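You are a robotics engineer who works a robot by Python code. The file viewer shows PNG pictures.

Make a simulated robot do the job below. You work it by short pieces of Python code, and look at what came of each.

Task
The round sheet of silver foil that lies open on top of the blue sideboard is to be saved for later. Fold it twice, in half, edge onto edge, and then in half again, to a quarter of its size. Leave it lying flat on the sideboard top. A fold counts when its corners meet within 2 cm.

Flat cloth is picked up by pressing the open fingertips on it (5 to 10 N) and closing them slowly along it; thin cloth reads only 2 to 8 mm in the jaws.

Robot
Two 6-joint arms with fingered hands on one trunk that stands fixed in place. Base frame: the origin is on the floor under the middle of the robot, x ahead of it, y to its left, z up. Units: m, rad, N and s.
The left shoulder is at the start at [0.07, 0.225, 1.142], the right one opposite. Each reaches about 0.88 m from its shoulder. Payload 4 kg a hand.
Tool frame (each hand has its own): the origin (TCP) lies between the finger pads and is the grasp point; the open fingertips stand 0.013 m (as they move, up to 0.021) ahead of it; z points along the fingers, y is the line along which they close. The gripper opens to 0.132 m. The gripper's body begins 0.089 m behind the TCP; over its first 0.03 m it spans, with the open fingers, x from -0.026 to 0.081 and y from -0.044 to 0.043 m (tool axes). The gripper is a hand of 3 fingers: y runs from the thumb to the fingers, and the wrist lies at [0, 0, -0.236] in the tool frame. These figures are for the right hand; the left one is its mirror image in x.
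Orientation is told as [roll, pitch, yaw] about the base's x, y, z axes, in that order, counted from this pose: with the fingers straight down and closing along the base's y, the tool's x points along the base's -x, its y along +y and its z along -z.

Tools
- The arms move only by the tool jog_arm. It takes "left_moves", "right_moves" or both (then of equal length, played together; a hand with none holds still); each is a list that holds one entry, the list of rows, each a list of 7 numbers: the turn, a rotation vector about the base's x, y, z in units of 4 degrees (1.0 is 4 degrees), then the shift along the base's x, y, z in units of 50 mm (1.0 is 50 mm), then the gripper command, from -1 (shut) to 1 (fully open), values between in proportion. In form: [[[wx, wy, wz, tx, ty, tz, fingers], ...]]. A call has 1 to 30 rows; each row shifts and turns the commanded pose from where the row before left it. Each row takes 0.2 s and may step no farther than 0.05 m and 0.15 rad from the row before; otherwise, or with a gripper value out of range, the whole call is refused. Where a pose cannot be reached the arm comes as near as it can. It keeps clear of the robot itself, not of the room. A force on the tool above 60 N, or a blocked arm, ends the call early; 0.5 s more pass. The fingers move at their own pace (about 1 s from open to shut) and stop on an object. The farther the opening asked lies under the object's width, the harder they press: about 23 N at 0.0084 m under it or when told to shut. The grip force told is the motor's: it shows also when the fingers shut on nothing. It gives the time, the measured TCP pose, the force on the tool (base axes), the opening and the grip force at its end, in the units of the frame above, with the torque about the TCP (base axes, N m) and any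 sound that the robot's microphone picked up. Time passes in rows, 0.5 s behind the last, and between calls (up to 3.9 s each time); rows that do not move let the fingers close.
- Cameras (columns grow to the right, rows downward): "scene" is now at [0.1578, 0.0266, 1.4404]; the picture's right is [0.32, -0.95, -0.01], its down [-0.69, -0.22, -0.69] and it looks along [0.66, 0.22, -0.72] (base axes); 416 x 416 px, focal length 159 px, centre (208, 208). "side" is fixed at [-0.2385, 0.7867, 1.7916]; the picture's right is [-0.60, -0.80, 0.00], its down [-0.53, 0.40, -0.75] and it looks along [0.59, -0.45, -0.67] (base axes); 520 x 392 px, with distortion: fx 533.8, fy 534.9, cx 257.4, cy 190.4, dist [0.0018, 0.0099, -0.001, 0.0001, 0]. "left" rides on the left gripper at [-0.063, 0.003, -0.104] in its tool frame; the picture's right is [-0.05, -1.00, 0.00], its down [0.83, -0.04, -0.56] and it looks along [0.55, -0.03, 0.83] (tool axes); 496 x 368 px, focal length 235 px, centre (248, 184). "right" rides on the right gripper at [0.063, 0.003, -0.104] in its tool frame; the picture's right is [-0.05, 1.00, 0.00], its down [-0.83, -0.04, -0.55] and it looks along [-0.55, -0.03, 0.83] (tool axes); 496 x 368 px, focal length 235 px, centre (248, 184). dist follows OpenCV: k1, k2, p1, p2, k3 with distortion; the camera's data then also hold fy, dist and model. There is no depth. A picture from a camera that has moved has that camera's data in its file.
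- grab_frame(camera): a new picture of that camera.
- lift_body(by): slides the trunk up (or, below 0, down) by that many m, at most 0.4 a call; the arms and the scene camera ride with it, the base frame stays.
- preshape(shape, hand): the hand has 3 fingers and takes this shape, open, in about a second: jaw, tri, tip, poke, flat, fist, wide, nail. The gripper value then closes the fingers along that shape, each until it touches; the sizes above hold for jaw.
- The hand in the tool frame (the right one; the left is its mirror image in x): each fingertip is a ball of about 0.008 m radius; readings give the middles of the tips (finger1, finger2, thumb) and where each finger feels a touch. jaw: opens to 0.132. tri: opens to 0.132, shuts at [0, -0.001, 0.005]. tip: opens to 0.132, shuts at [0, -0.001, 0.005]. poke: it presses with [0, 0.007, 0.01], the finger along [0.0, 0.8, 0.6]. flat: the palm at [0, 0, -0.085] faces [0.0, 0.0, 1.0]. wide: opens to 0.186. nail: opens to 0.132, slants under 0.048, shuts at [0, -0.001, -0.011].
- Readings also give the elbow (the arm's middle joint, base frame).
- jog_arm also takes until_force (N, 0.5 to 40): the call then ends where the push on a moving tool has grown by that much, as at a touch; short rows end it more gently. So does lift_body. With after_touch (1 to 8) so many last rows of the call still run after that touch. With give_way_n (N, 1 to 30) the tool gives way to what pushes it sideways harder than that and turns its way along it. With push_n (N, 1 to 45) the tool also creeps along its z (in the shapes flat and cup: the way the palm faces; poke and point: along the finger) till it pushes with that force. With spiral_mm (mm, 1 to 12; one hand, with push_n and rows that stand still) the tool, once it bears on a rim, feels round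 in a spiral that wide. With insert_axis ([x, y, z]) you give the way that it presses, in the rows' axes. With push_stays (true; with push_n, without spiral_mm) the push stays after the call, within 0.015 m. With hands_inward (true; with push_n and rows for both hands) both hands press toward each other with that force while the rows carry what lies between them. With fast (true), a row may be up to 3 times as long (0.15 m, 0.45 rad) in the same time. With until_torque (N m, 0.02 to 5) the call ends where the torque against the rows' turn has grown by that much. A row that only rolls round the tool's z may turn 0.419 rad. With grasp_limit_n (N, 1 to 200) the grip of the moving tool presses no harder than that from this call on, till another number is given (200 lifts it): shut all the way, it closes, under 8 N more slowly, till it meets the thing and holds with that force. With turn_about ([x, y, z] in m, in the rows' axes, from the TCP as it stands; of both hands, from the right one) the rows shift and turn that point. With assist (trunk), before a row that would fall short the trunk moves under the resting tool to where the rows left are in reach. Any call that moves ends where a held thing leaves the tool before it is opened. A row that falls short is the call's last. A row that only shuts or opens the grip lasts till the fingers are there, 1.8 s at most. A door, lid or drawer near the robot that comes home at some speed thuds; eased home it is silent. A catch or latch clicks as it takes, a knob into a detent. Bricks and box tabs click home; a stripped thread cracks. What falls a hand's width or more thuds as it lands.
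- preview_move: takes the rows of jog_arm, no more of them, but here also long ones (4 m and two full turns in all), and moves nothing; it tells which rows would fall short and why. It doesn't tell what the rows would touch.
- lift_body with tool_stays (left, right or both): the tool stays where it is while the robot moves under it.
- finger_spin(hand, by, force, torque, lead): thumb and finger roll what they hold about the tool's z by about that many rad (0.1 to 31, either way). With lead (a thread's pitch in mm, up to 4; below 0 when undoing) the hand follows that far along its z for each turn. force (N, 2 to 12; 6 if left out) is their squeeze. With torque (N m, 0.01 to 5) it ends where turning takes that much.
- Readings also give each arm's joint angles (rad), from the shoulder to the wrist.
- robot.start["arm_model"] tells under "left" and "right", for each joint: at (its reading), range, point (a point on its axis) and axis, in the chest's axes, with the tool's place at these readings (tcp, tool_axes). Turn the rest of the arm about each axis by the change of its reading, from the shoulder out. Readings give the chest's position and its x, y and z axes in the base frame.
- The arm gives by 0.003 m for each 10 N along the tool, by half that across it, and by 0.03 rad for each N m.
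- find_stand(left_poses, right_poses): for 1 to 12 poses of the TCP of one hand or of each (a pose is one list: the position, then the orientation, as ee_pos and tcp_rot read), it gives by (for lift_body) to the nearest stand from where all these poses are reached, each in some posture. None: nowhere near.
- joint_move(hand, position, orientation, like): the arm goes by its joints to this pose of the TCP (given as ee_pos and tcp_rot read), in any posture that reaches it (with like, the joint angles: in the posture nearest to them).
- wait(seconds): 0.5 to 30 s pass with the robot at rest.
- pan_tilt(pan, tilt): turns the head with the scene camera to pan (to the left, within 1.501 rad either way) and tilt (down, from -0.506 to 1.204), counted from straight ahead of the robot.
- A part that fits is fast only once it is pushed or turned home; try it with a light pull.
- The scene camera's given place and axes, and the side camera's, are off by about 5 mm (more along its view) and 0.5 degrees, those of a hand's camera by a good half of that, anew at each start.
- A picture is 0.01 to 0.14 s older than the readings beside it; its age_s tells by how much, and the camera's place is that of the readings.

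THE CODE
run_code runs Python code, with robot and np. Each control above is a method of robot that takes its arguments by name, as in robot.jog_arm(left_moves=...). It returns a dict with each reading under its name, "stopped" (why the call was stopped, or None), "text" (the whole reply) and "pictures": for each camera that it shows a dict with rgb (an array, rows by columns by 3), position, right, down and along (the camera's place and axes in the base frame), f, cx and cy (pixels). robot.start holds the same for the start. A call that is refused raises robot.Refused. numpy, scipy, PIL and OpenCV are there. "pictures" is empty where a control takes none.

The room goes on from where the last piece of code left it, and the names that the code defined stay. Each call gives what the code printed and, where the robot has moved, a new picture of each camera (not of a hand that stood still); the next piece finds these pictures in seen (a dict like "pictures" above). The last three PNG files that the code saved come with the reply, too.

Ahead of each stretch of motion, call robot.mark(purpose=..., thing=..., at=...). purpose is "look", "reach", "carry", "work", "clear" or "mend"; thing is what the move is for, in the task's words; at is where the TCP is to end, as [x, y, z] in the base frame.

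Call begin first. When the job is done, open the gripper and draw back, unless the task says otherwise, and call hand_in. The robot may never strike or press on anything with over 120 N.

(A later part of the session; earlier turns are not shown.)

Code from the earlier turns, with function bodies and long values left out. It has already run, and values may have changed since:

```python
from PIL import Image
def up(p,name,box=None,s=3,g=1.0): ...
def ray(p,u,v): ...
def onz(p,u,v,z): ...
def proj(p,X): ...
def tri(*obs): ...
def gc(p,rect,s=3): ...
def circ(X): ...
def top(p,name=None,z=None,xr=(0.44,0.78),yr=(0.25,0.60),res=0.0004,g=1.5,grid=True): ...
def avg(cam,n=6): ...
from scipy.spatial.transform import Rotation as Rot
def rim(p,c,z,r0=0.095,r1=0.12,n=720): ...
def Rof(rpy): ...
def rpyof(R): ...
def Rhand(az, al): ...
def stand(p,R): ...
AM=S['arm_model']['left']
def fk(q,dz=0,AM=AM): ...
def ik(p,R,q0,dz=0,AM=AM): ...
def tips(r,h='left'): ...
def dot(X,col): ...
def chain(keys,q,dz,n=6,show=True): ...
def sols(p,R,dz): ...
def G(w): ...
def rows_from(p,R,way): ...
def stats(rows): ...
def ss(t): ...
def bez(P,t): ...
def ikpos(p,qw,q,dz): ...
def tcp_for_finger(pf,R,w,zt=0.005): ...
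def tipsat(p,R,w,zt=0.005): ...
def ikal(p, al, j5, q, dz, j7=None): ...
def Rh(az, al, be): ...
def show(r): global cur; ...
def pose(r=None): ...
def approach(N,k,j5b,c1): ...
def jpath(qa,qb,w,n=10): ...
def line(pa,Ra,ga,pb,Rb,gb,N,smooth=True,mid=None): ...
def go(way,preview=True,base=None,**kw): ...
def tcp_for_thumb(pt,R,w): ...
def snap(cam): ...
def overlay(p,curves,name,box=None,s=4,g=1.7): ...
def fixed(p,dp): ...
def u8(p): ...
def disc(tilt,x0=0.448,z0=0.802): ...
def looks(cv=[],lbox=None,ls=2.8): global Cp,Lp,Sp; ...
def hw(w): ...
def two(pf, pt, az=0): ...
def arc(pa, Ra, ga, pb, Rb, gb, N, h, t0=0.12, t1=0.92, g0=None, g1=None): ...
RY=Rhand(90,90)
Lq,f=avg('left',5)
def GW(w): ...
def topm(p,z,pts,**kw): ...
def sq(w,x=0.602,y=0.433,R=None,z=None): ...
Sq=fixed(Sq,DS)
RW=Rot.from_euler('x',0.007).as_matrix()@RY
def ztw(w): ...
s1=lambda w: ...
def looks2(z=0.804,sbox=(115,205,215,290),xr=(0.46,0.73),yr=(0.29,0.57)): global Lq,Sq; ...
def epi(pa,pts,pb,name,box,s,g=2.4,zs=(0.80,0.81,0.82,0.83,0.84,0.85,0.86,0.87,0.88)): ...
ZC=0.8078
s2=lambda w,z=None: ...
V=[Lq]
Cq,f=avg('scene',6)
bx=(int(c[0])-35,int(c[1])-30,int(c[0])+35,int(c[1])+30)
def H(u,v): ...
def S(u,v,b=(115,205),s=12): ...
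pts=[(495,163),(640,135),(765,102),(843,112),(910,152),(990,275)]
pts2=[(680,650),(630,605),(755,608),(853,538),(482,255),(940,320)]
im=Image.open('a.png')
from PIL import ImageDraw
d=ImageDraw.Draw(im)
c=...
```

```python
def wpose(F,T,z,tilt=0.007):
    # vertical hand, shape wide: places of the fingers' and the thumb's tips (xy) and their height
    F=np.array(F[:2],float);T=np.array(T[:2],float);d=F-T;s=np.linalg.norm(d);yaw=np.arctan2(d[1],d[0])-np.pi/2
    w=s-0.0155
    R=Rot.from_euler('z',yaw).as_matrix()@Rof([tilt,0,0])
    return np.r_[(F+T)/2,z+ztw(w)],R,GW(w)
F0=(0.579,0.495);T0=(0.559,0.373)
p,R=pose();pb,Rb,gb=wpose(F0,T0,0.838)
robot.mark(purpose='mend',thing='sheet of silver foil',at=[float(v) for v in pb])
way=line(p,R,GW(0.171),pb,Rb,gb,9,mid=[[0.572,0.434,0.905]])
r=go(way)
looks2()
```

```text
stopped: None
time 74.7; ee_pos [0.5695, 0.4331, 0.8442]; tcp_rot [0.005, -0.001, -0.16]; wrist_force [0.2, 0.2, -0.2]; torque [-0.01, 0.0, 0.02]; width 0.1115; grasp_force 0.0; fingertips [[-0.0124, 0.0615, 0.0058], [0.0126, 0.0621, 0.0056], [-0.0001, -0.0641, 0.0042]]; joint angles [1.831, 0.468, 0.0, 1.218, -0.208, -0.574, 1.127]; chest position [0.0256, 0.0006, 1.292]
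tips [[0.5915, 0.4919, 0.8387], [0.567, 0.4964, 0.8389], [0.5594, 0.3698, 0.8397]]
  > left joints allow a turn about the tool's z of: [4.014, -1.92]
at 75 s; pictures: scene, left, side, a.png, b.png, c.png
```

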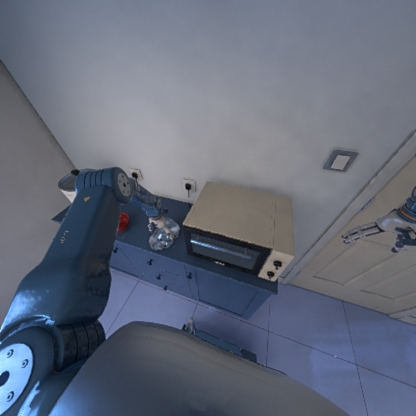

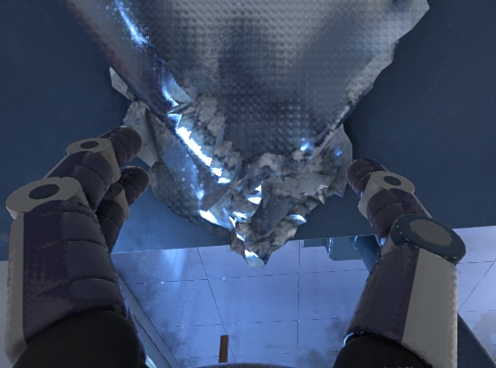

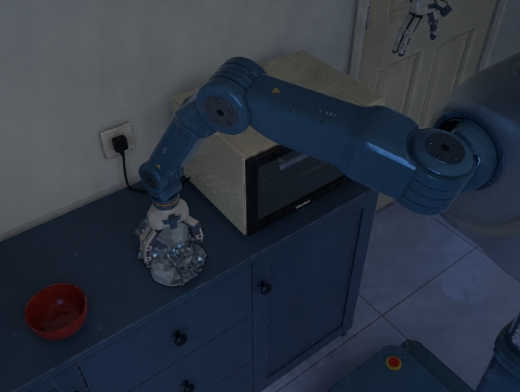

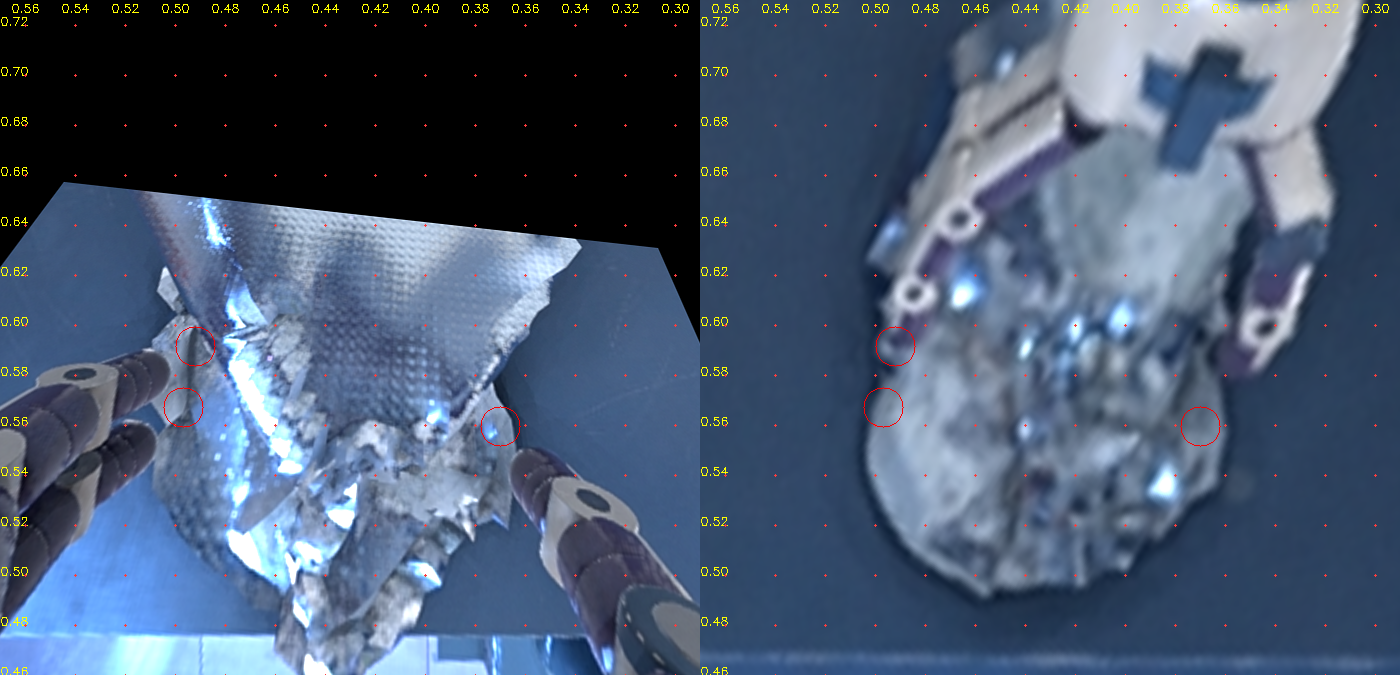

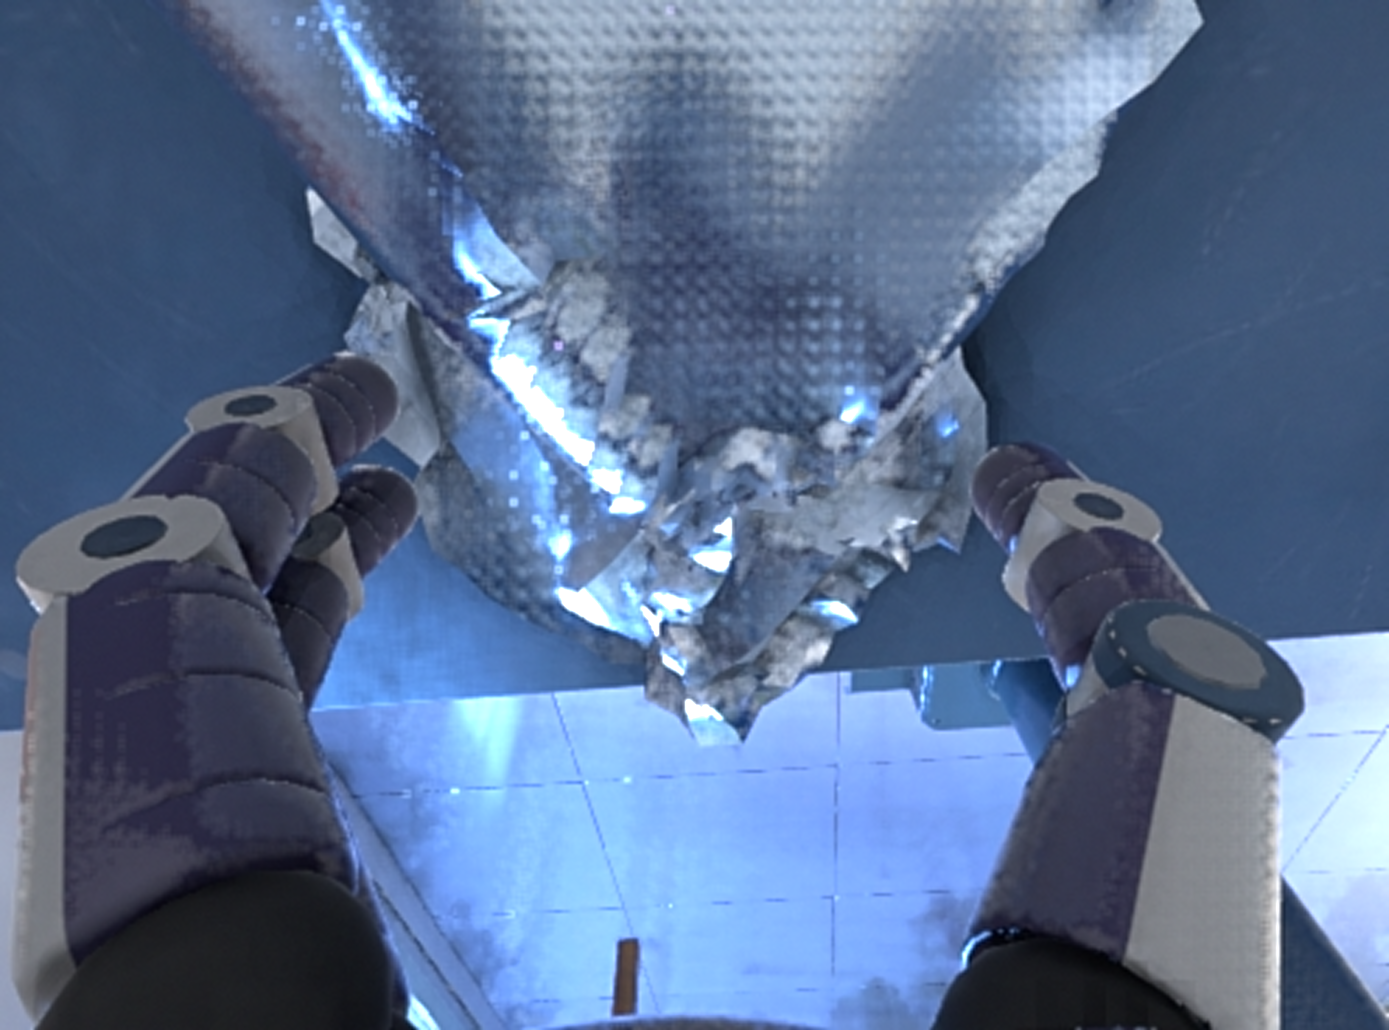

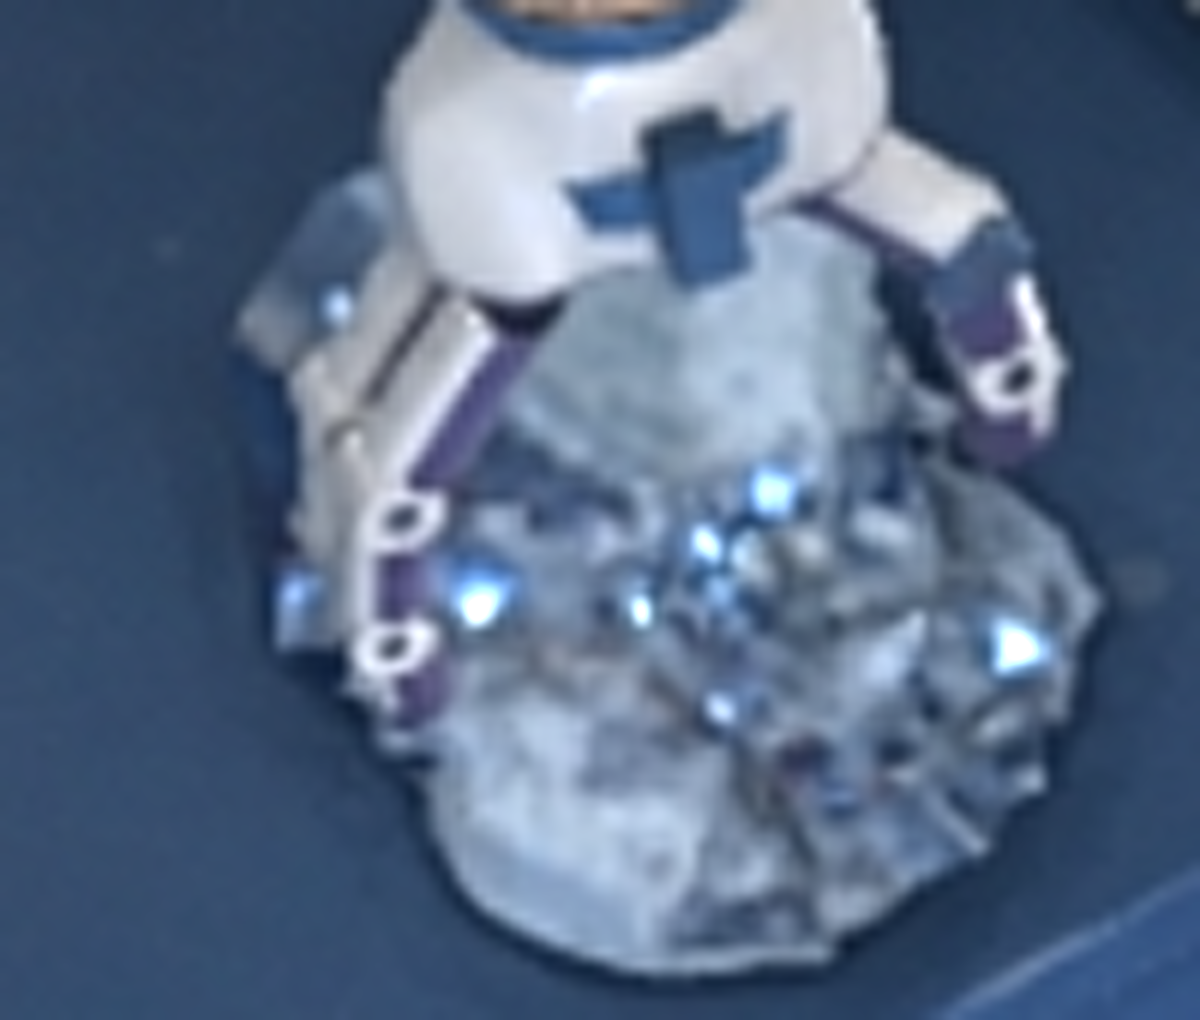

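```python
print(V[1]['position'],Lq['position'])
L1=V[1];L2=Lq
def A(u,v): return (L1,(u+.5)/6+160-.5,(v+.5)/6+20-.5)
def B(u,v): return (L2,(u+.5)/2.8-.5,(v+.5)/2.8-.5)
for n,a,b in [('ltab top',(87,622),(345,340)),('ltab tip',(152,812),(422,467)),('ltab2',(70,430),(308,190)),('225',(868,1035),(958,552)),('spike',(797,1053),(906,572)),('peak',(525,1282),(740,742)),('peak2',(460,1275),(695,743)),('peak3',(388,1185),(645,695)),('rear',(1166,470),(1203,22)),('kink',(300,657),(470,317)),('inner',(465,912),(645,510)),('sh',(278,1020),(557,593)),('cen',(610,830),(745,428)),('rk',(1055,590),(1100,165))]:
    X,e=tri(A(*a),B(*b));print(n,np.round(X,3),np.round(e,4))
```

```text
[0.6729 0.4377 1.0207] [0.6327 0.4255 0.9476]
ltab top [0.598 0.5   0.819] [0.0005 0.0005]
ltab tip [0.57  0.492 0.825] [0. 0.]
ltab2 [0.623 0.502 0.809] [0.0003 0.0003]
225 [0.521 0.368 0.807] [0.0005 0.0005]
spike [0.521 0.383 0.813] [0.0009 0.0009]
peak [0.476 0.43  0.828] [0.0008 0.0008]
peak2 [0.48  0.442 0.83 ] [0.0008 0.0008]
peak3 [0.496 0.455 0.826] [0.0004 0.0004]
rear [0.631 0.355 0.833] [0.0003 0.0003]
kink [0.605 0.465 0.846] [0.0006 0.0006]
inner [0.568 0.443 0.846] [0. 0.]
sh [0.52  0.477 0.808] [0.0003 0.0003]
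cen [0.586 0.423 0.852] [0.0001 0.0001]
rk [0.615 0.364 0.831] [0.0002 0.0002]
at 75 s; pictures: none, as the robot has not moved
```

```python
robot.mark(purpose='mend',thing='sheet of silver foil',at=[0.571,0.435,0.813])
way=[wpose((0.581,0.488),(0.559,0.376),0.837),wpose((0.582,0.483),(0.559,0.379),0.833),wpose((0.582,0.483),(0.559,0.379),0.827),wpose((0.582,0.486),(0.559,0.378),0.821),
     wpose((0.582,0.490),(0.559,0.377),0.816),wpose((0.583,0.494),(0.559,0.376),0.812),wpose((0.583,0.497),(0.559,0.375),0.809),wpose((0.583,0.498),(0.559,0.375),0.8075)]
way+=[way[-1]]*2
r=go(way)
looks2()
```

```text
stopped: None
time 76.9; ee_pos [0.5705, 0.4378, 0.8136]; tcp_rot [0.005, 0.0, -0.193]; wrist_force [1.4, -0.9, 2.4]; torque [-0.06, 0.02, 0.03]; width 0.109; grasp_force 0.0; fingertips [[-0.0118, 0.0616, 0.0046], [0.0126, 0.0621, 0.0056], [0.0004, -0.065, 0.0046]]; joint angles [1.726, 0.447, 0.0, 1.121, -0.119, -0.576, 1.031]; chest position [0.0254, 0.0004, 1.292]
tips [[0.5939, 0.496, 0.8093], [0.5701, 0.5012, 0.8083], [0.5576, 0.3741, 0.8087]]
  > left_mean force: [0.37, 0.11, 2.48]
  > left joints allow a turn about the tool's z of: [4.014, -1.92]
at 77 s; pictures: scene, left, side, a.png, b.png, c.png
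```

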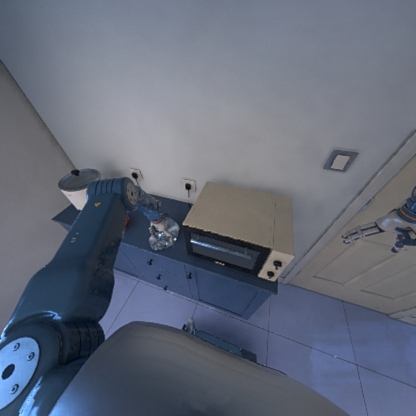

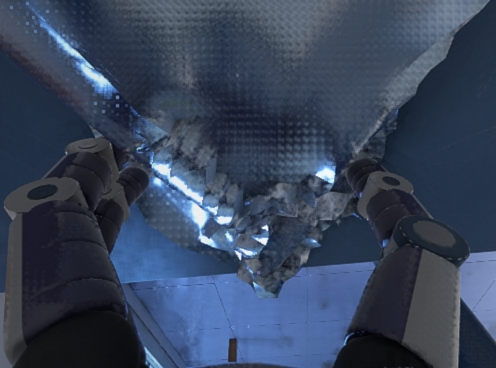

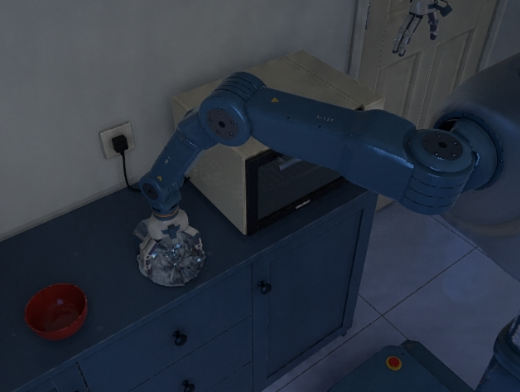

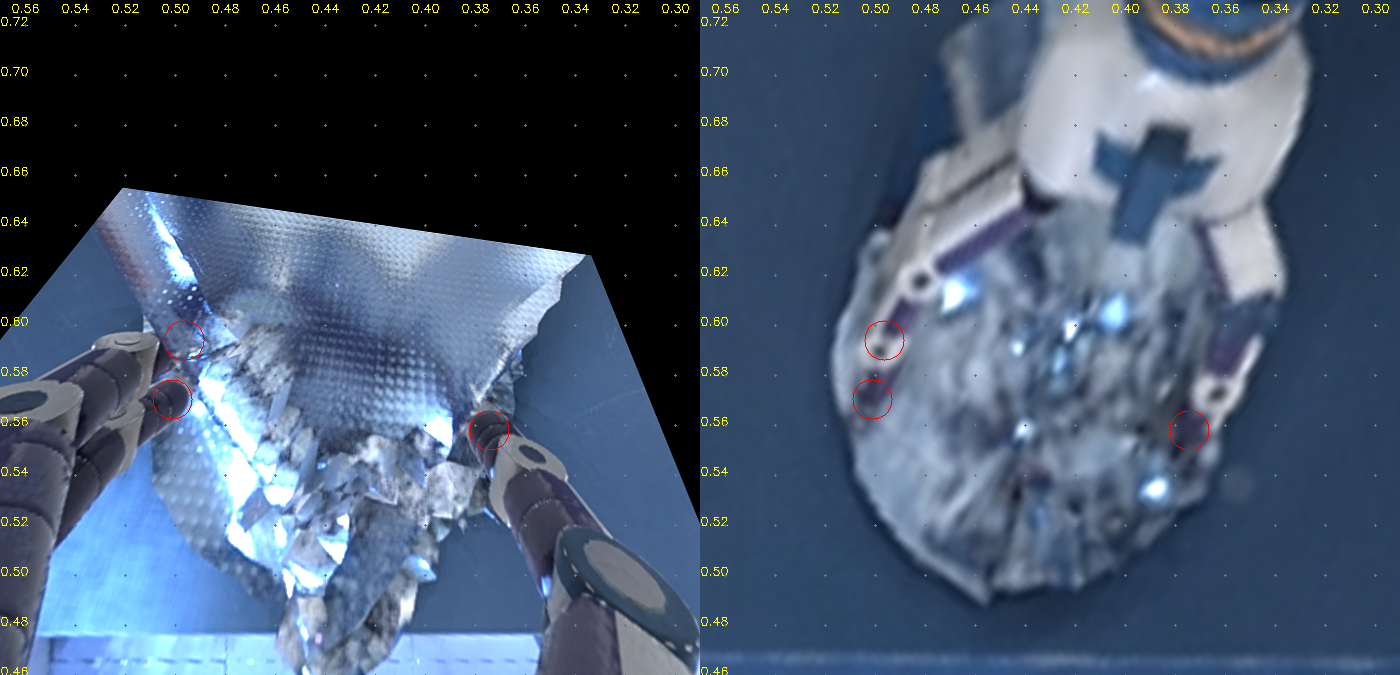

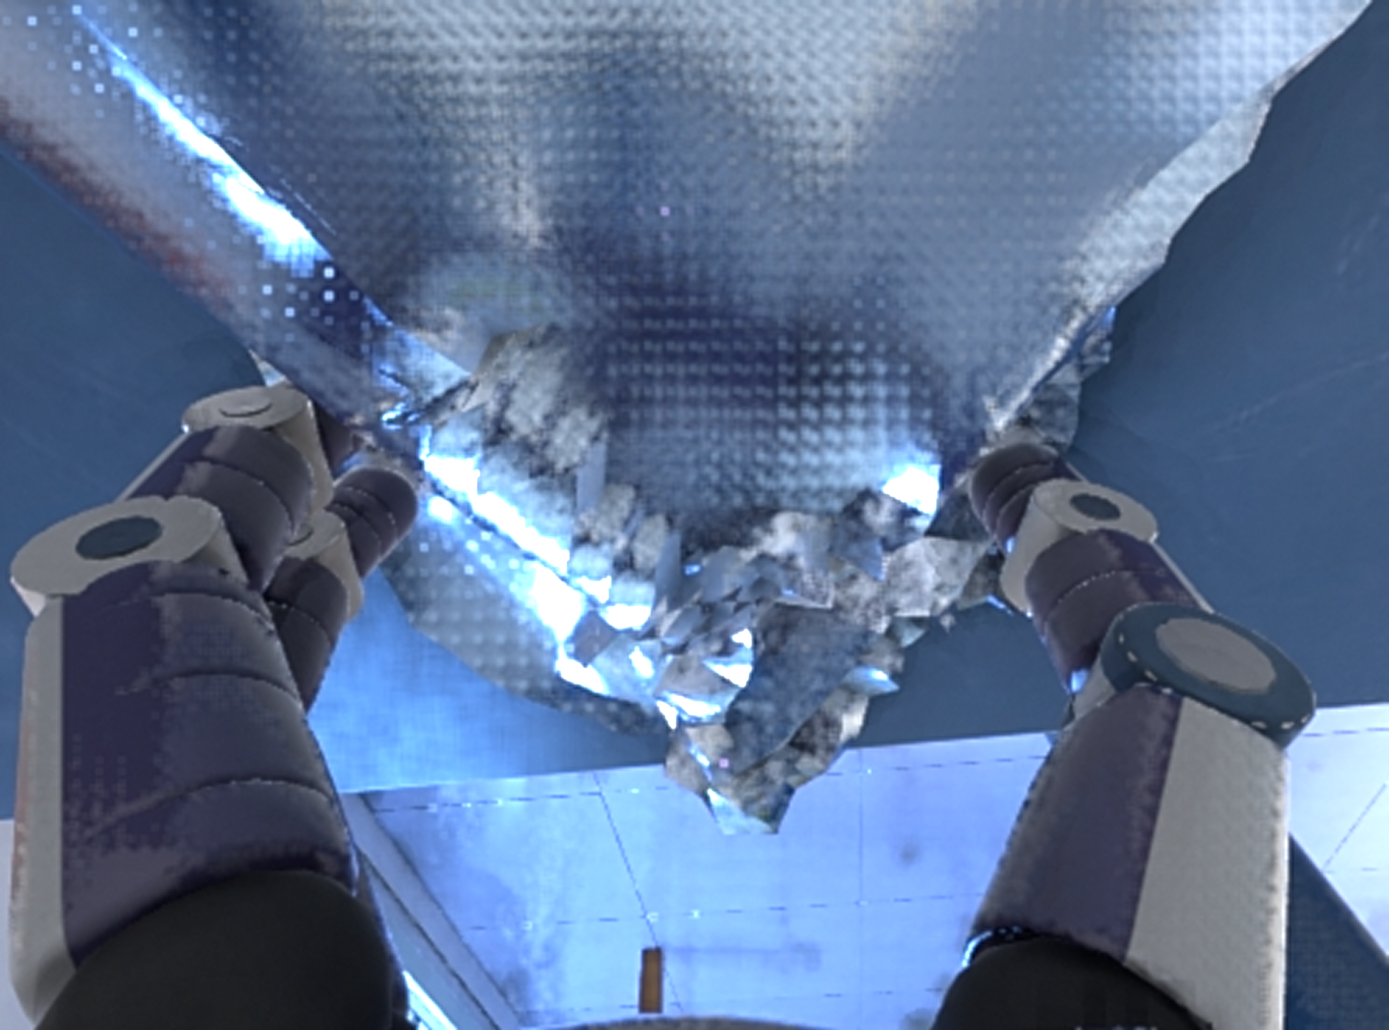

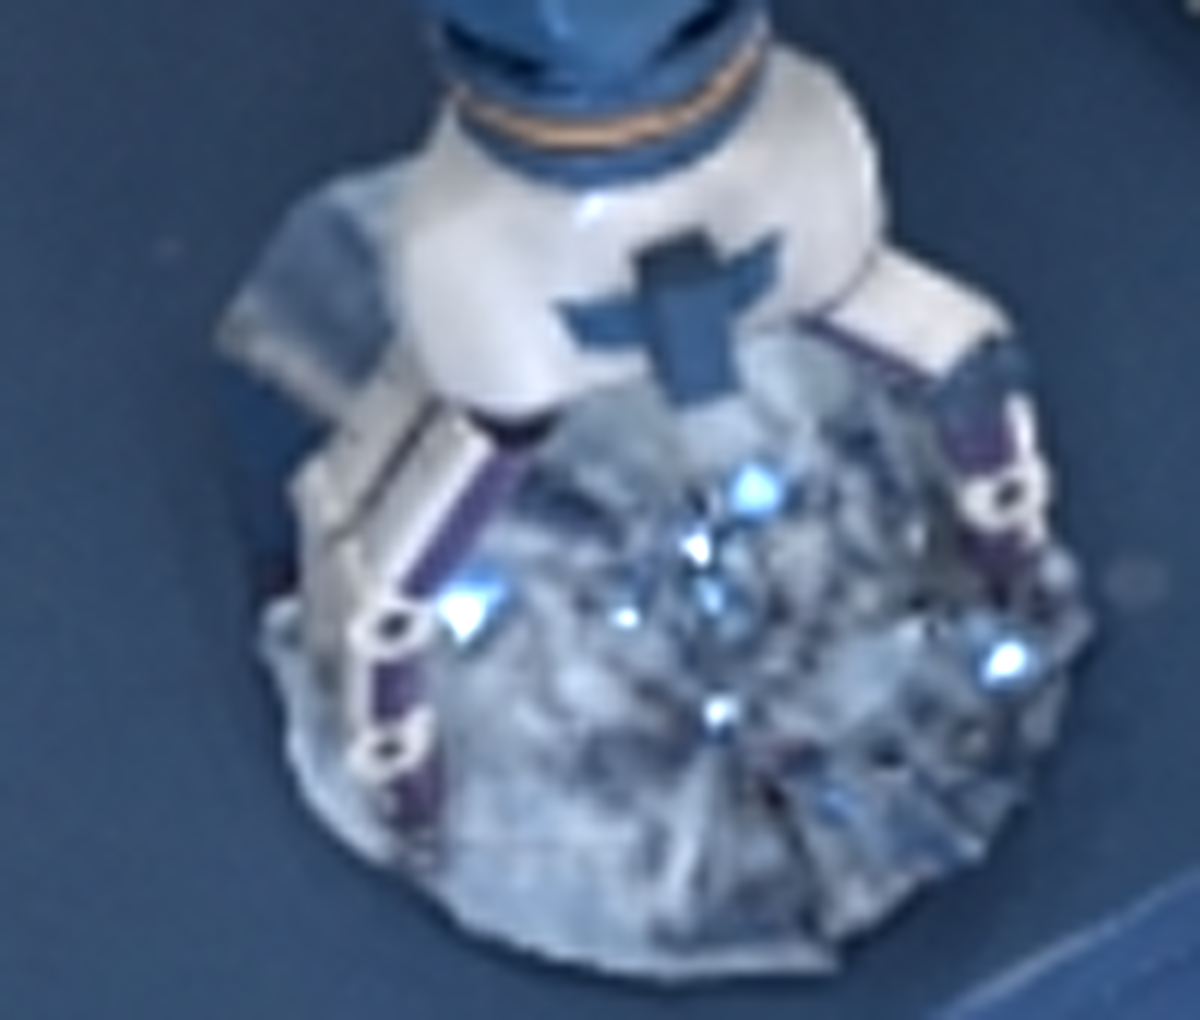

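```python
last=way[-1]
def seq(F0,T0,z0,F1,T1,z1,N):
    F0,T0,F1,T1=map(np.array,(F0,T0,F1,T1))
    return [wpose(F0+(F1-F0)*i/N,T0+(T1-T0)*i/N,z0+(z1-z0)*i/N) for i in range(1,N+1)]
Fa,Ta=(0.583,0.498),(0.559,0.375);Fb,Tb=(0.586,0.511),(0.560,0.362)
robot.mark(purpose='mend',thing='sheet of silver foil',at=[0.573,0.4365,0.812])
way=seq(Fa,Ta,0.8075,Fb,Tb,0.8075,6)
r=go(way,base=last[:2]);last=way[-1]
looks2()
```

```text
stopped: None
time 78.7; ee_pos [0.5747, 0.4377, 0.8126]; tcp_rot [0.008, 0.003, -0.173]; wrist_force [0.1, -0.7, 4.0]; torque [-0.25, 0.08, -0.02]; width 0.1319; grasp_force 0.2; fingertips [[-0.012, 0.0771, 0.0038], [0.0118, 0.0772, 0.0043], [0.0, -0.077, 0.0027]]; joint angles [1.714, 0.442, 0.0, 1.101, -0.108, -0.585, 1.047]; chest position [0.0252, 0.0003, 1.2921]
tips [[0.5998, 0.5116, 0.8094], [0.5764, 0.5158, 0.809], [0.5614, 0.3619, 0.8093]]
  > left_touch: [-, -, [0.0002, -0.0778, 0.0108]]
  > left joints allow a turn about the tool's z of: [4.014, -1.92]
at 79 s; pictures: scene, left, side, a.png, b.png, c.png
```

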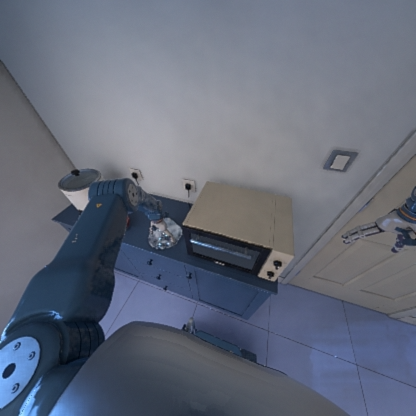

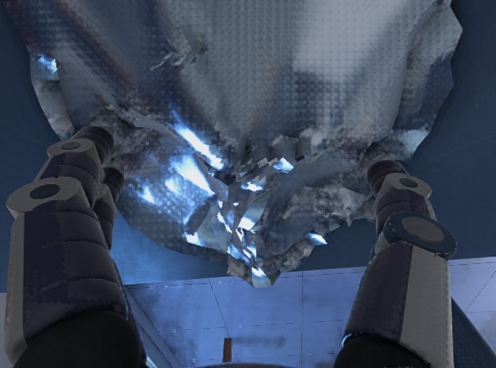

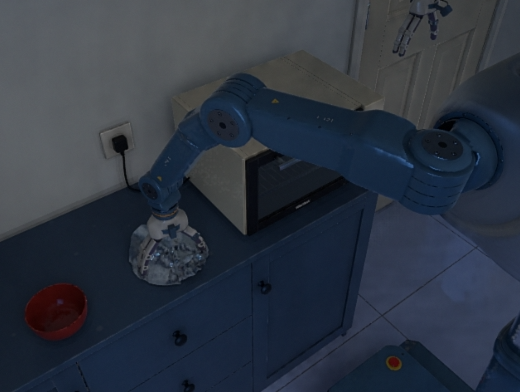

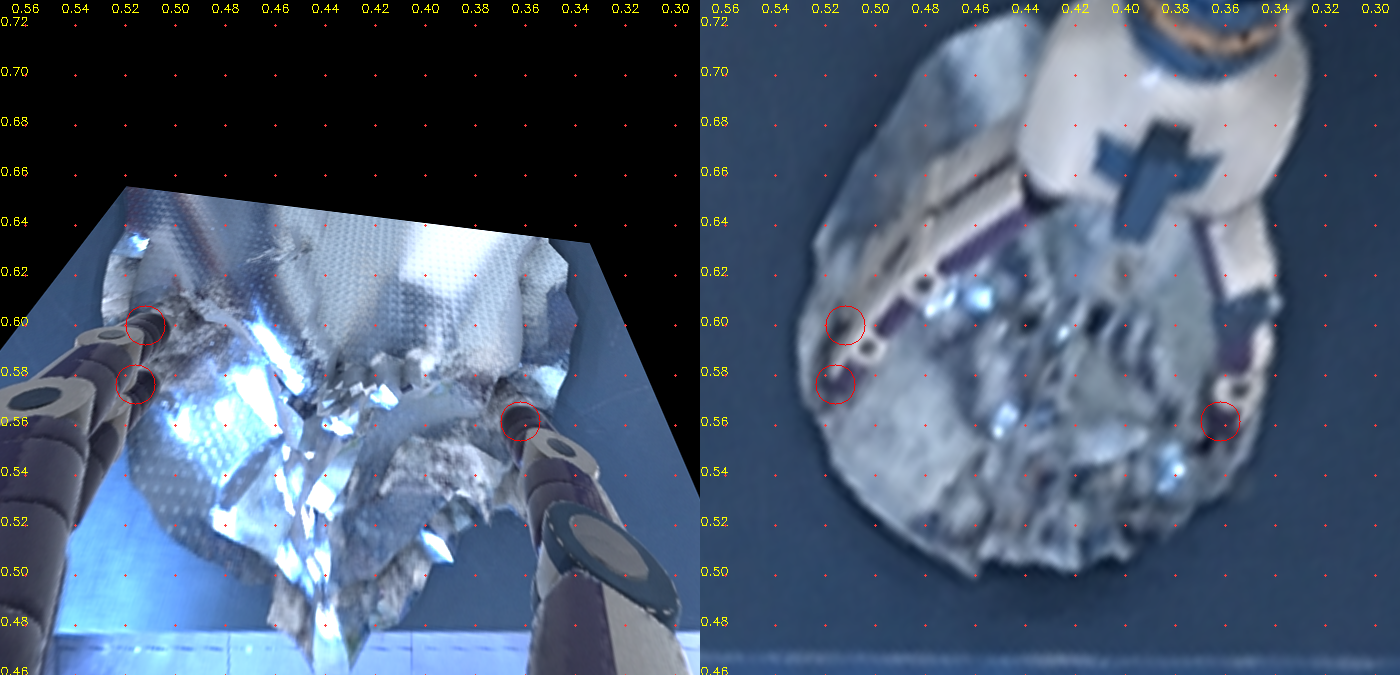

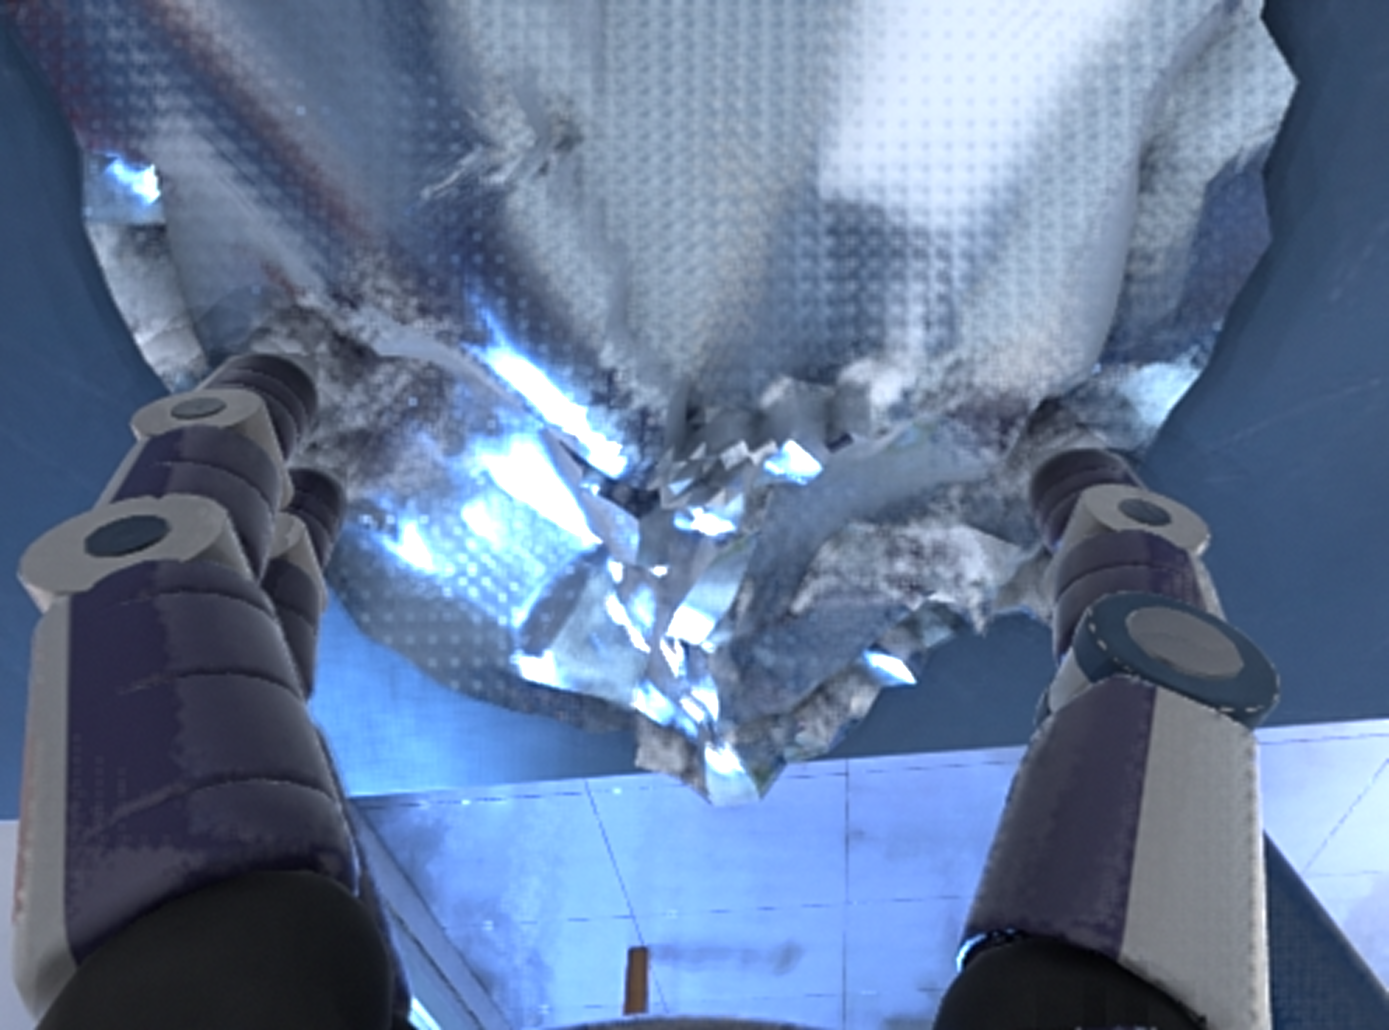

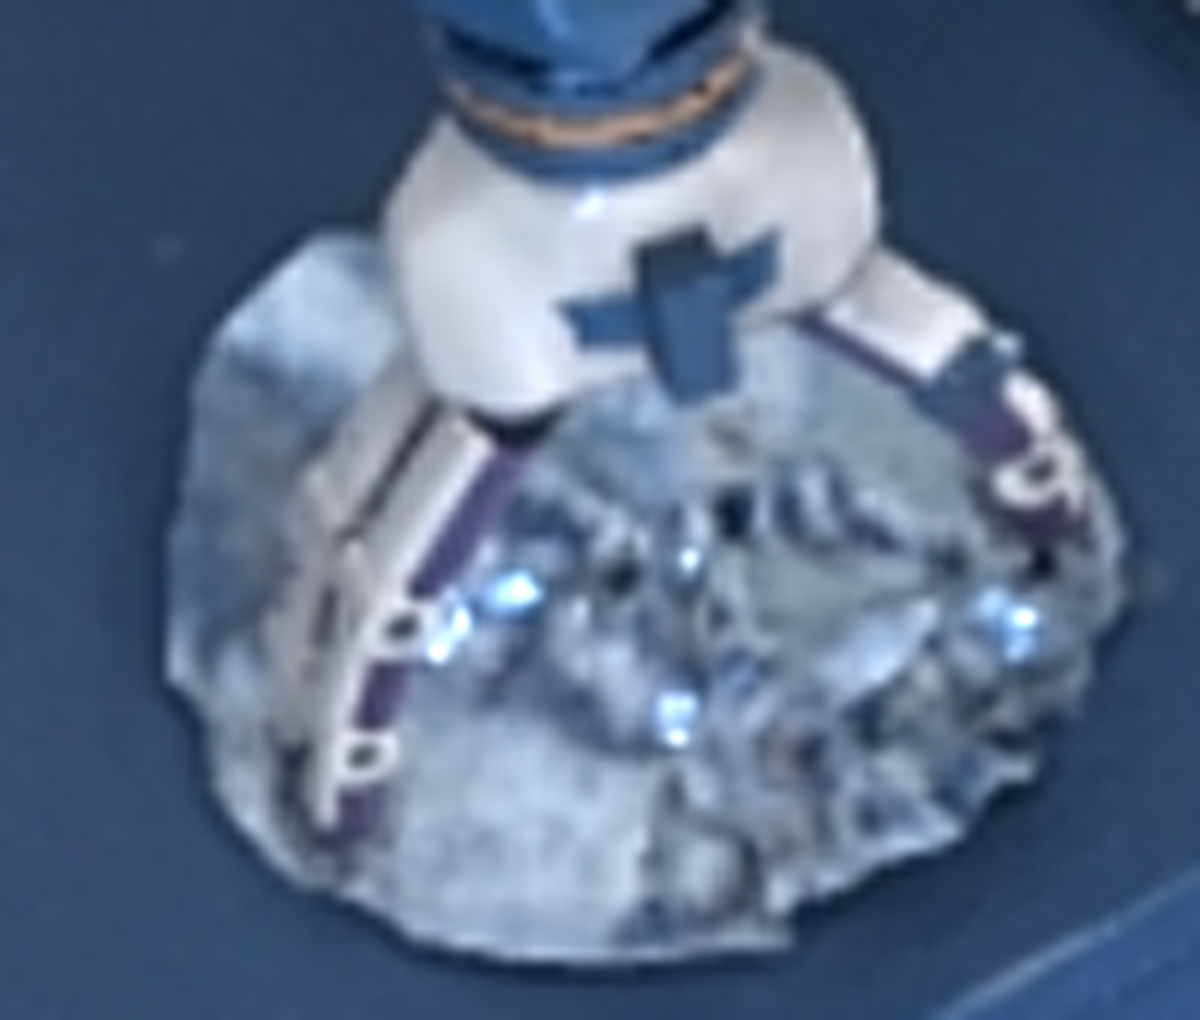

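```python
Lold=Lq
Fa,Ta=Fb,Tb;Fb,Tb=(0.586,0.517),(0.560,0.356)
way=seq(Fa,Ta,0.8075,Fb,Tb,0.8078,4)
r=go(way,base=last[:2]);last=way[-1]
looks2()
a=np.asarray(snap('left')['rgb'],float);b=np.asarray(snap('left')['rgb'],float);print(np.abs(a-b).mean(),(np.abs(a-b).max(2)>40).sum())
```

```text
stopped: None
time 80.3; ee_pos [0.5733, 0.4371, 0.8093]; tcp_rot [-0.008, 0.002, -0.163]; wrist_force [-0.3, 0.6, 4.2]; torque [-0.24, 0.07, 0.06]; width 0.1455; grasp_force 0.1; fingertips [[-0.0112, 0.0825, 0.001], [0.012, 0.0808, -0.0002], [0.0005, -0.0792, 0.0006]]; joint angles [1.702, 0.443, 0.0, 1.084, -0.077, -0.593, 1.03]; chest position [0.0252, 0.0004, 1.292]
tips [[0.5977, 0.5167, 0.8076], [0.5746, 0.5188, 0.8089], [0.56, 0.359, 0.8093]]
  > left_touch: [-, -, [-0.0002, -0.0788, 0.0102]]
  > left joints allow a turn about the tool's z of: [4.014, -1.92]
4.363341514726508 0
at 80 s; pictures: scene, left, side, a.png, b.png, c.png
```

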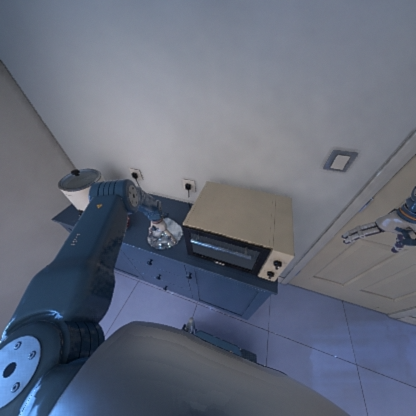

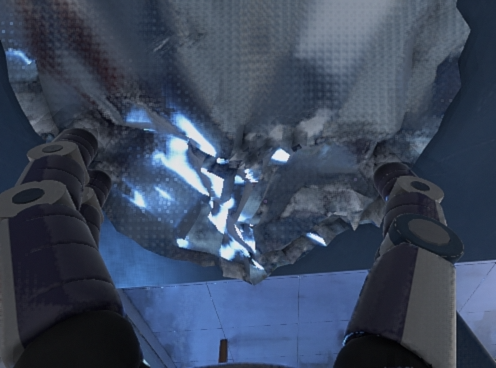

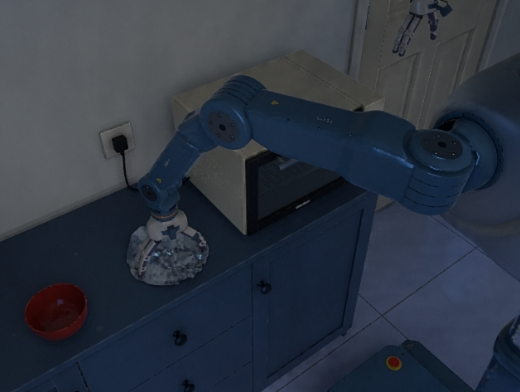

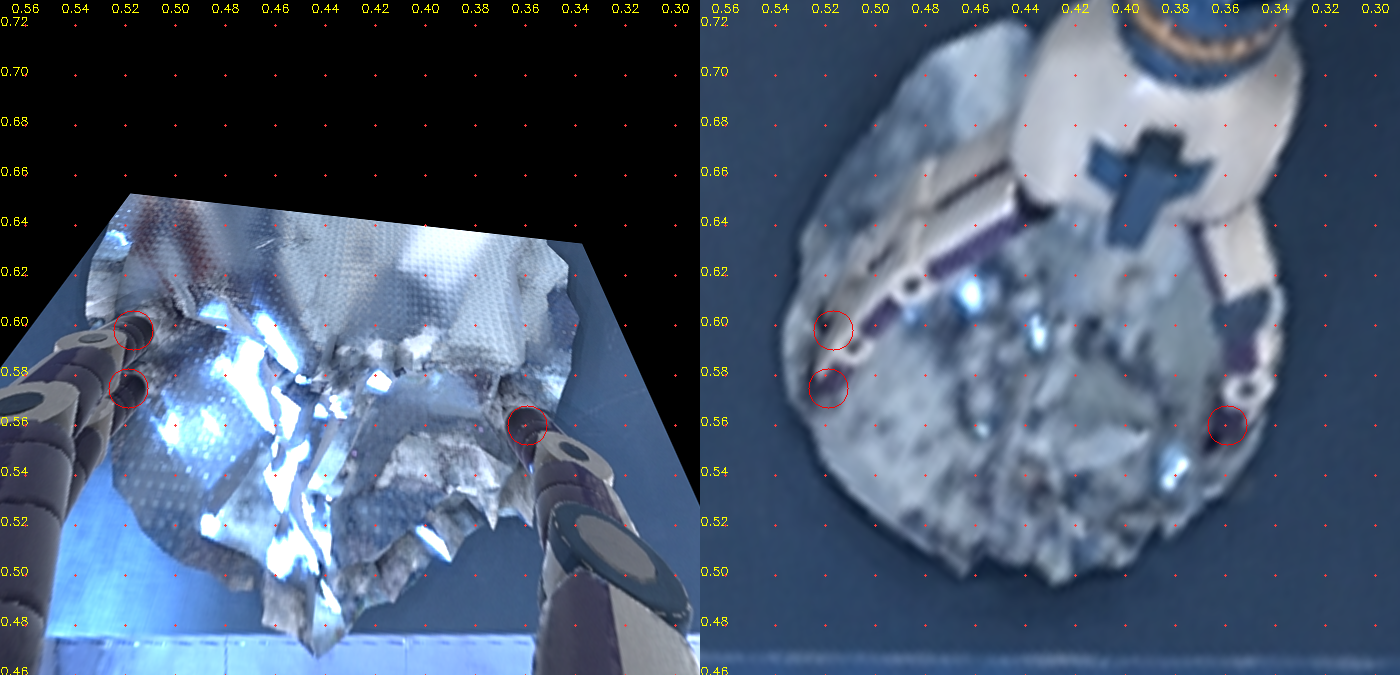

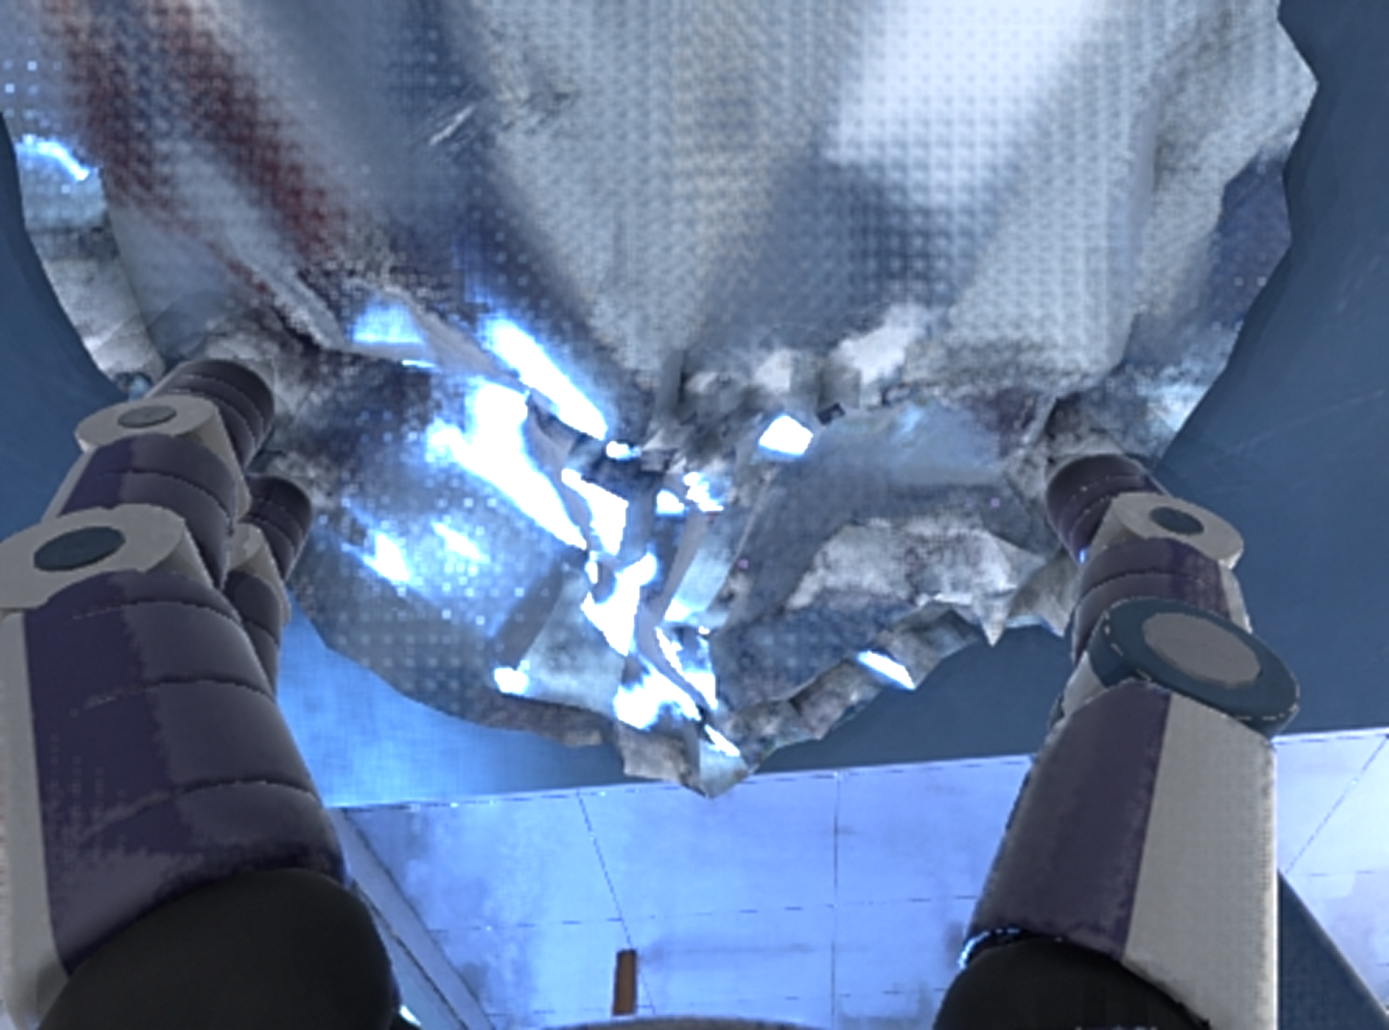

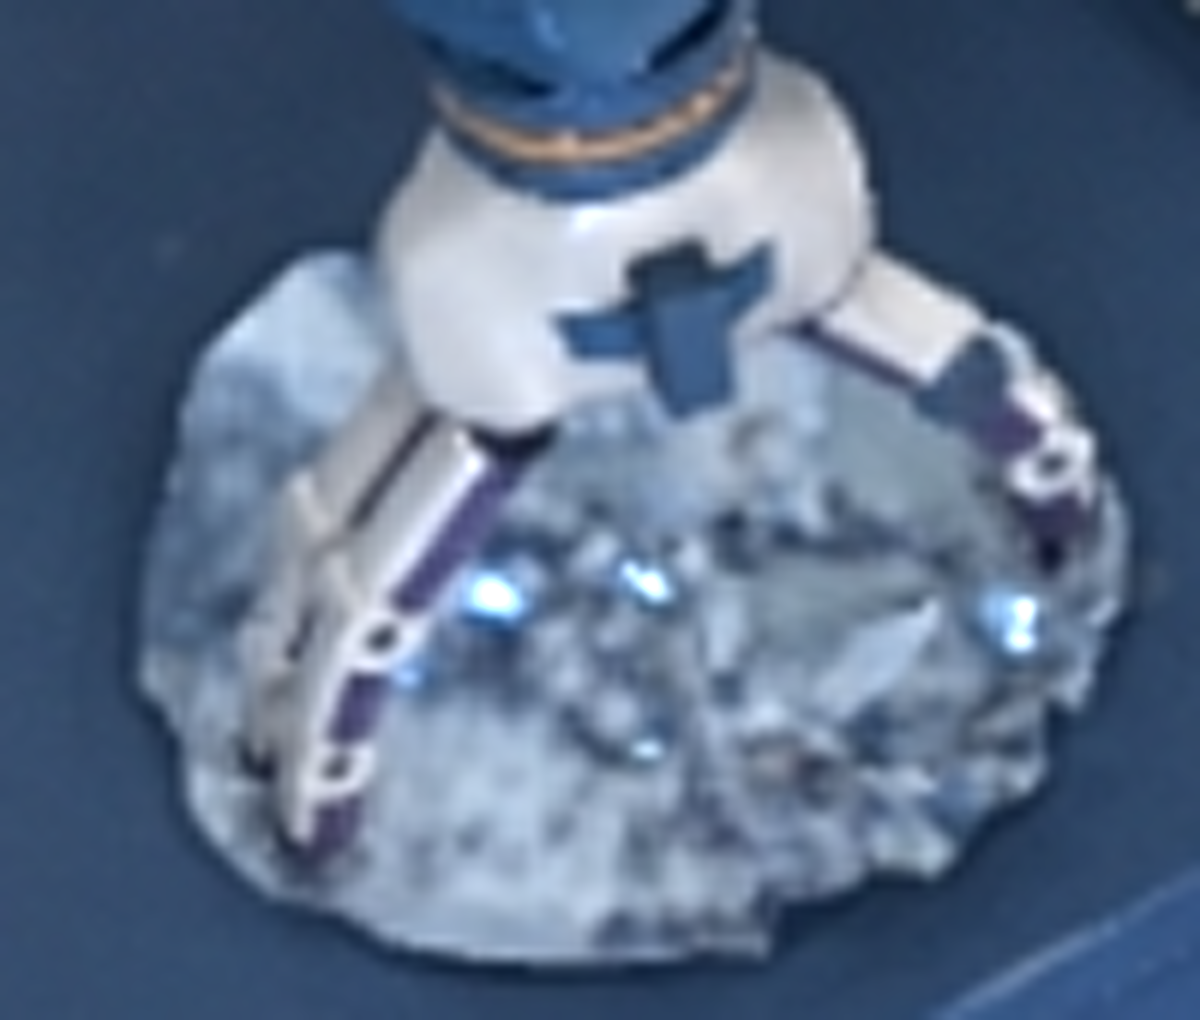

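```python
p0,R0,g0=last
pb=np.array([0.590,0.437,0.905])
robot.mark(purpose='clear',thing='sheet of silver foil',at=pb.tolist())
way=[(p0+[0,0,0.003],R0,g0),(p0+[0,0,0.010],R0,g0)]+line(p0+[0,0,0.010],R0,g0,pb,RY,GW(0.13),6,mid=[[p0[0],p0[1],0.88]])
r=go(way,base=last[:2]);last=way[-1]
looks2(sbox=(110,200,225,295),xr=(0.46,0.73),yr=(0.29,0.57))
```

```text
stopped: None
time 82.5; ee_pos [0.5905, 0.4387, 0.9054]; tcp_rot [-0.002, -0.002, -0.003]; wrist_force [0.7, 0.7, -0.6]; torque [-0.01, 0.02, -0.02]; width 0.13; grasp_force 0.0; fingertips [[-0.0124, 0.073, 0.0039], [0.0121, 0.0729, 0.0044], [0.0001, -0.0753, 0.0039]]; joint angles [1.958, 0.48, 0.0, 1.213, -0.257, -0.703, 1.312]; chest position [0.0256, 0.0007, 1.292]
tips [[0.6146, 0.5087, 0.9019], [0.5904, 0.5126, 0.9014], [0.5782, 0.3644, 0.9011]]
  > left joints allow a turn about the tool's z of: [4.189, -1.745]
at 82 s; pictures: scene, left, side, a.png, b.png, c.png
```

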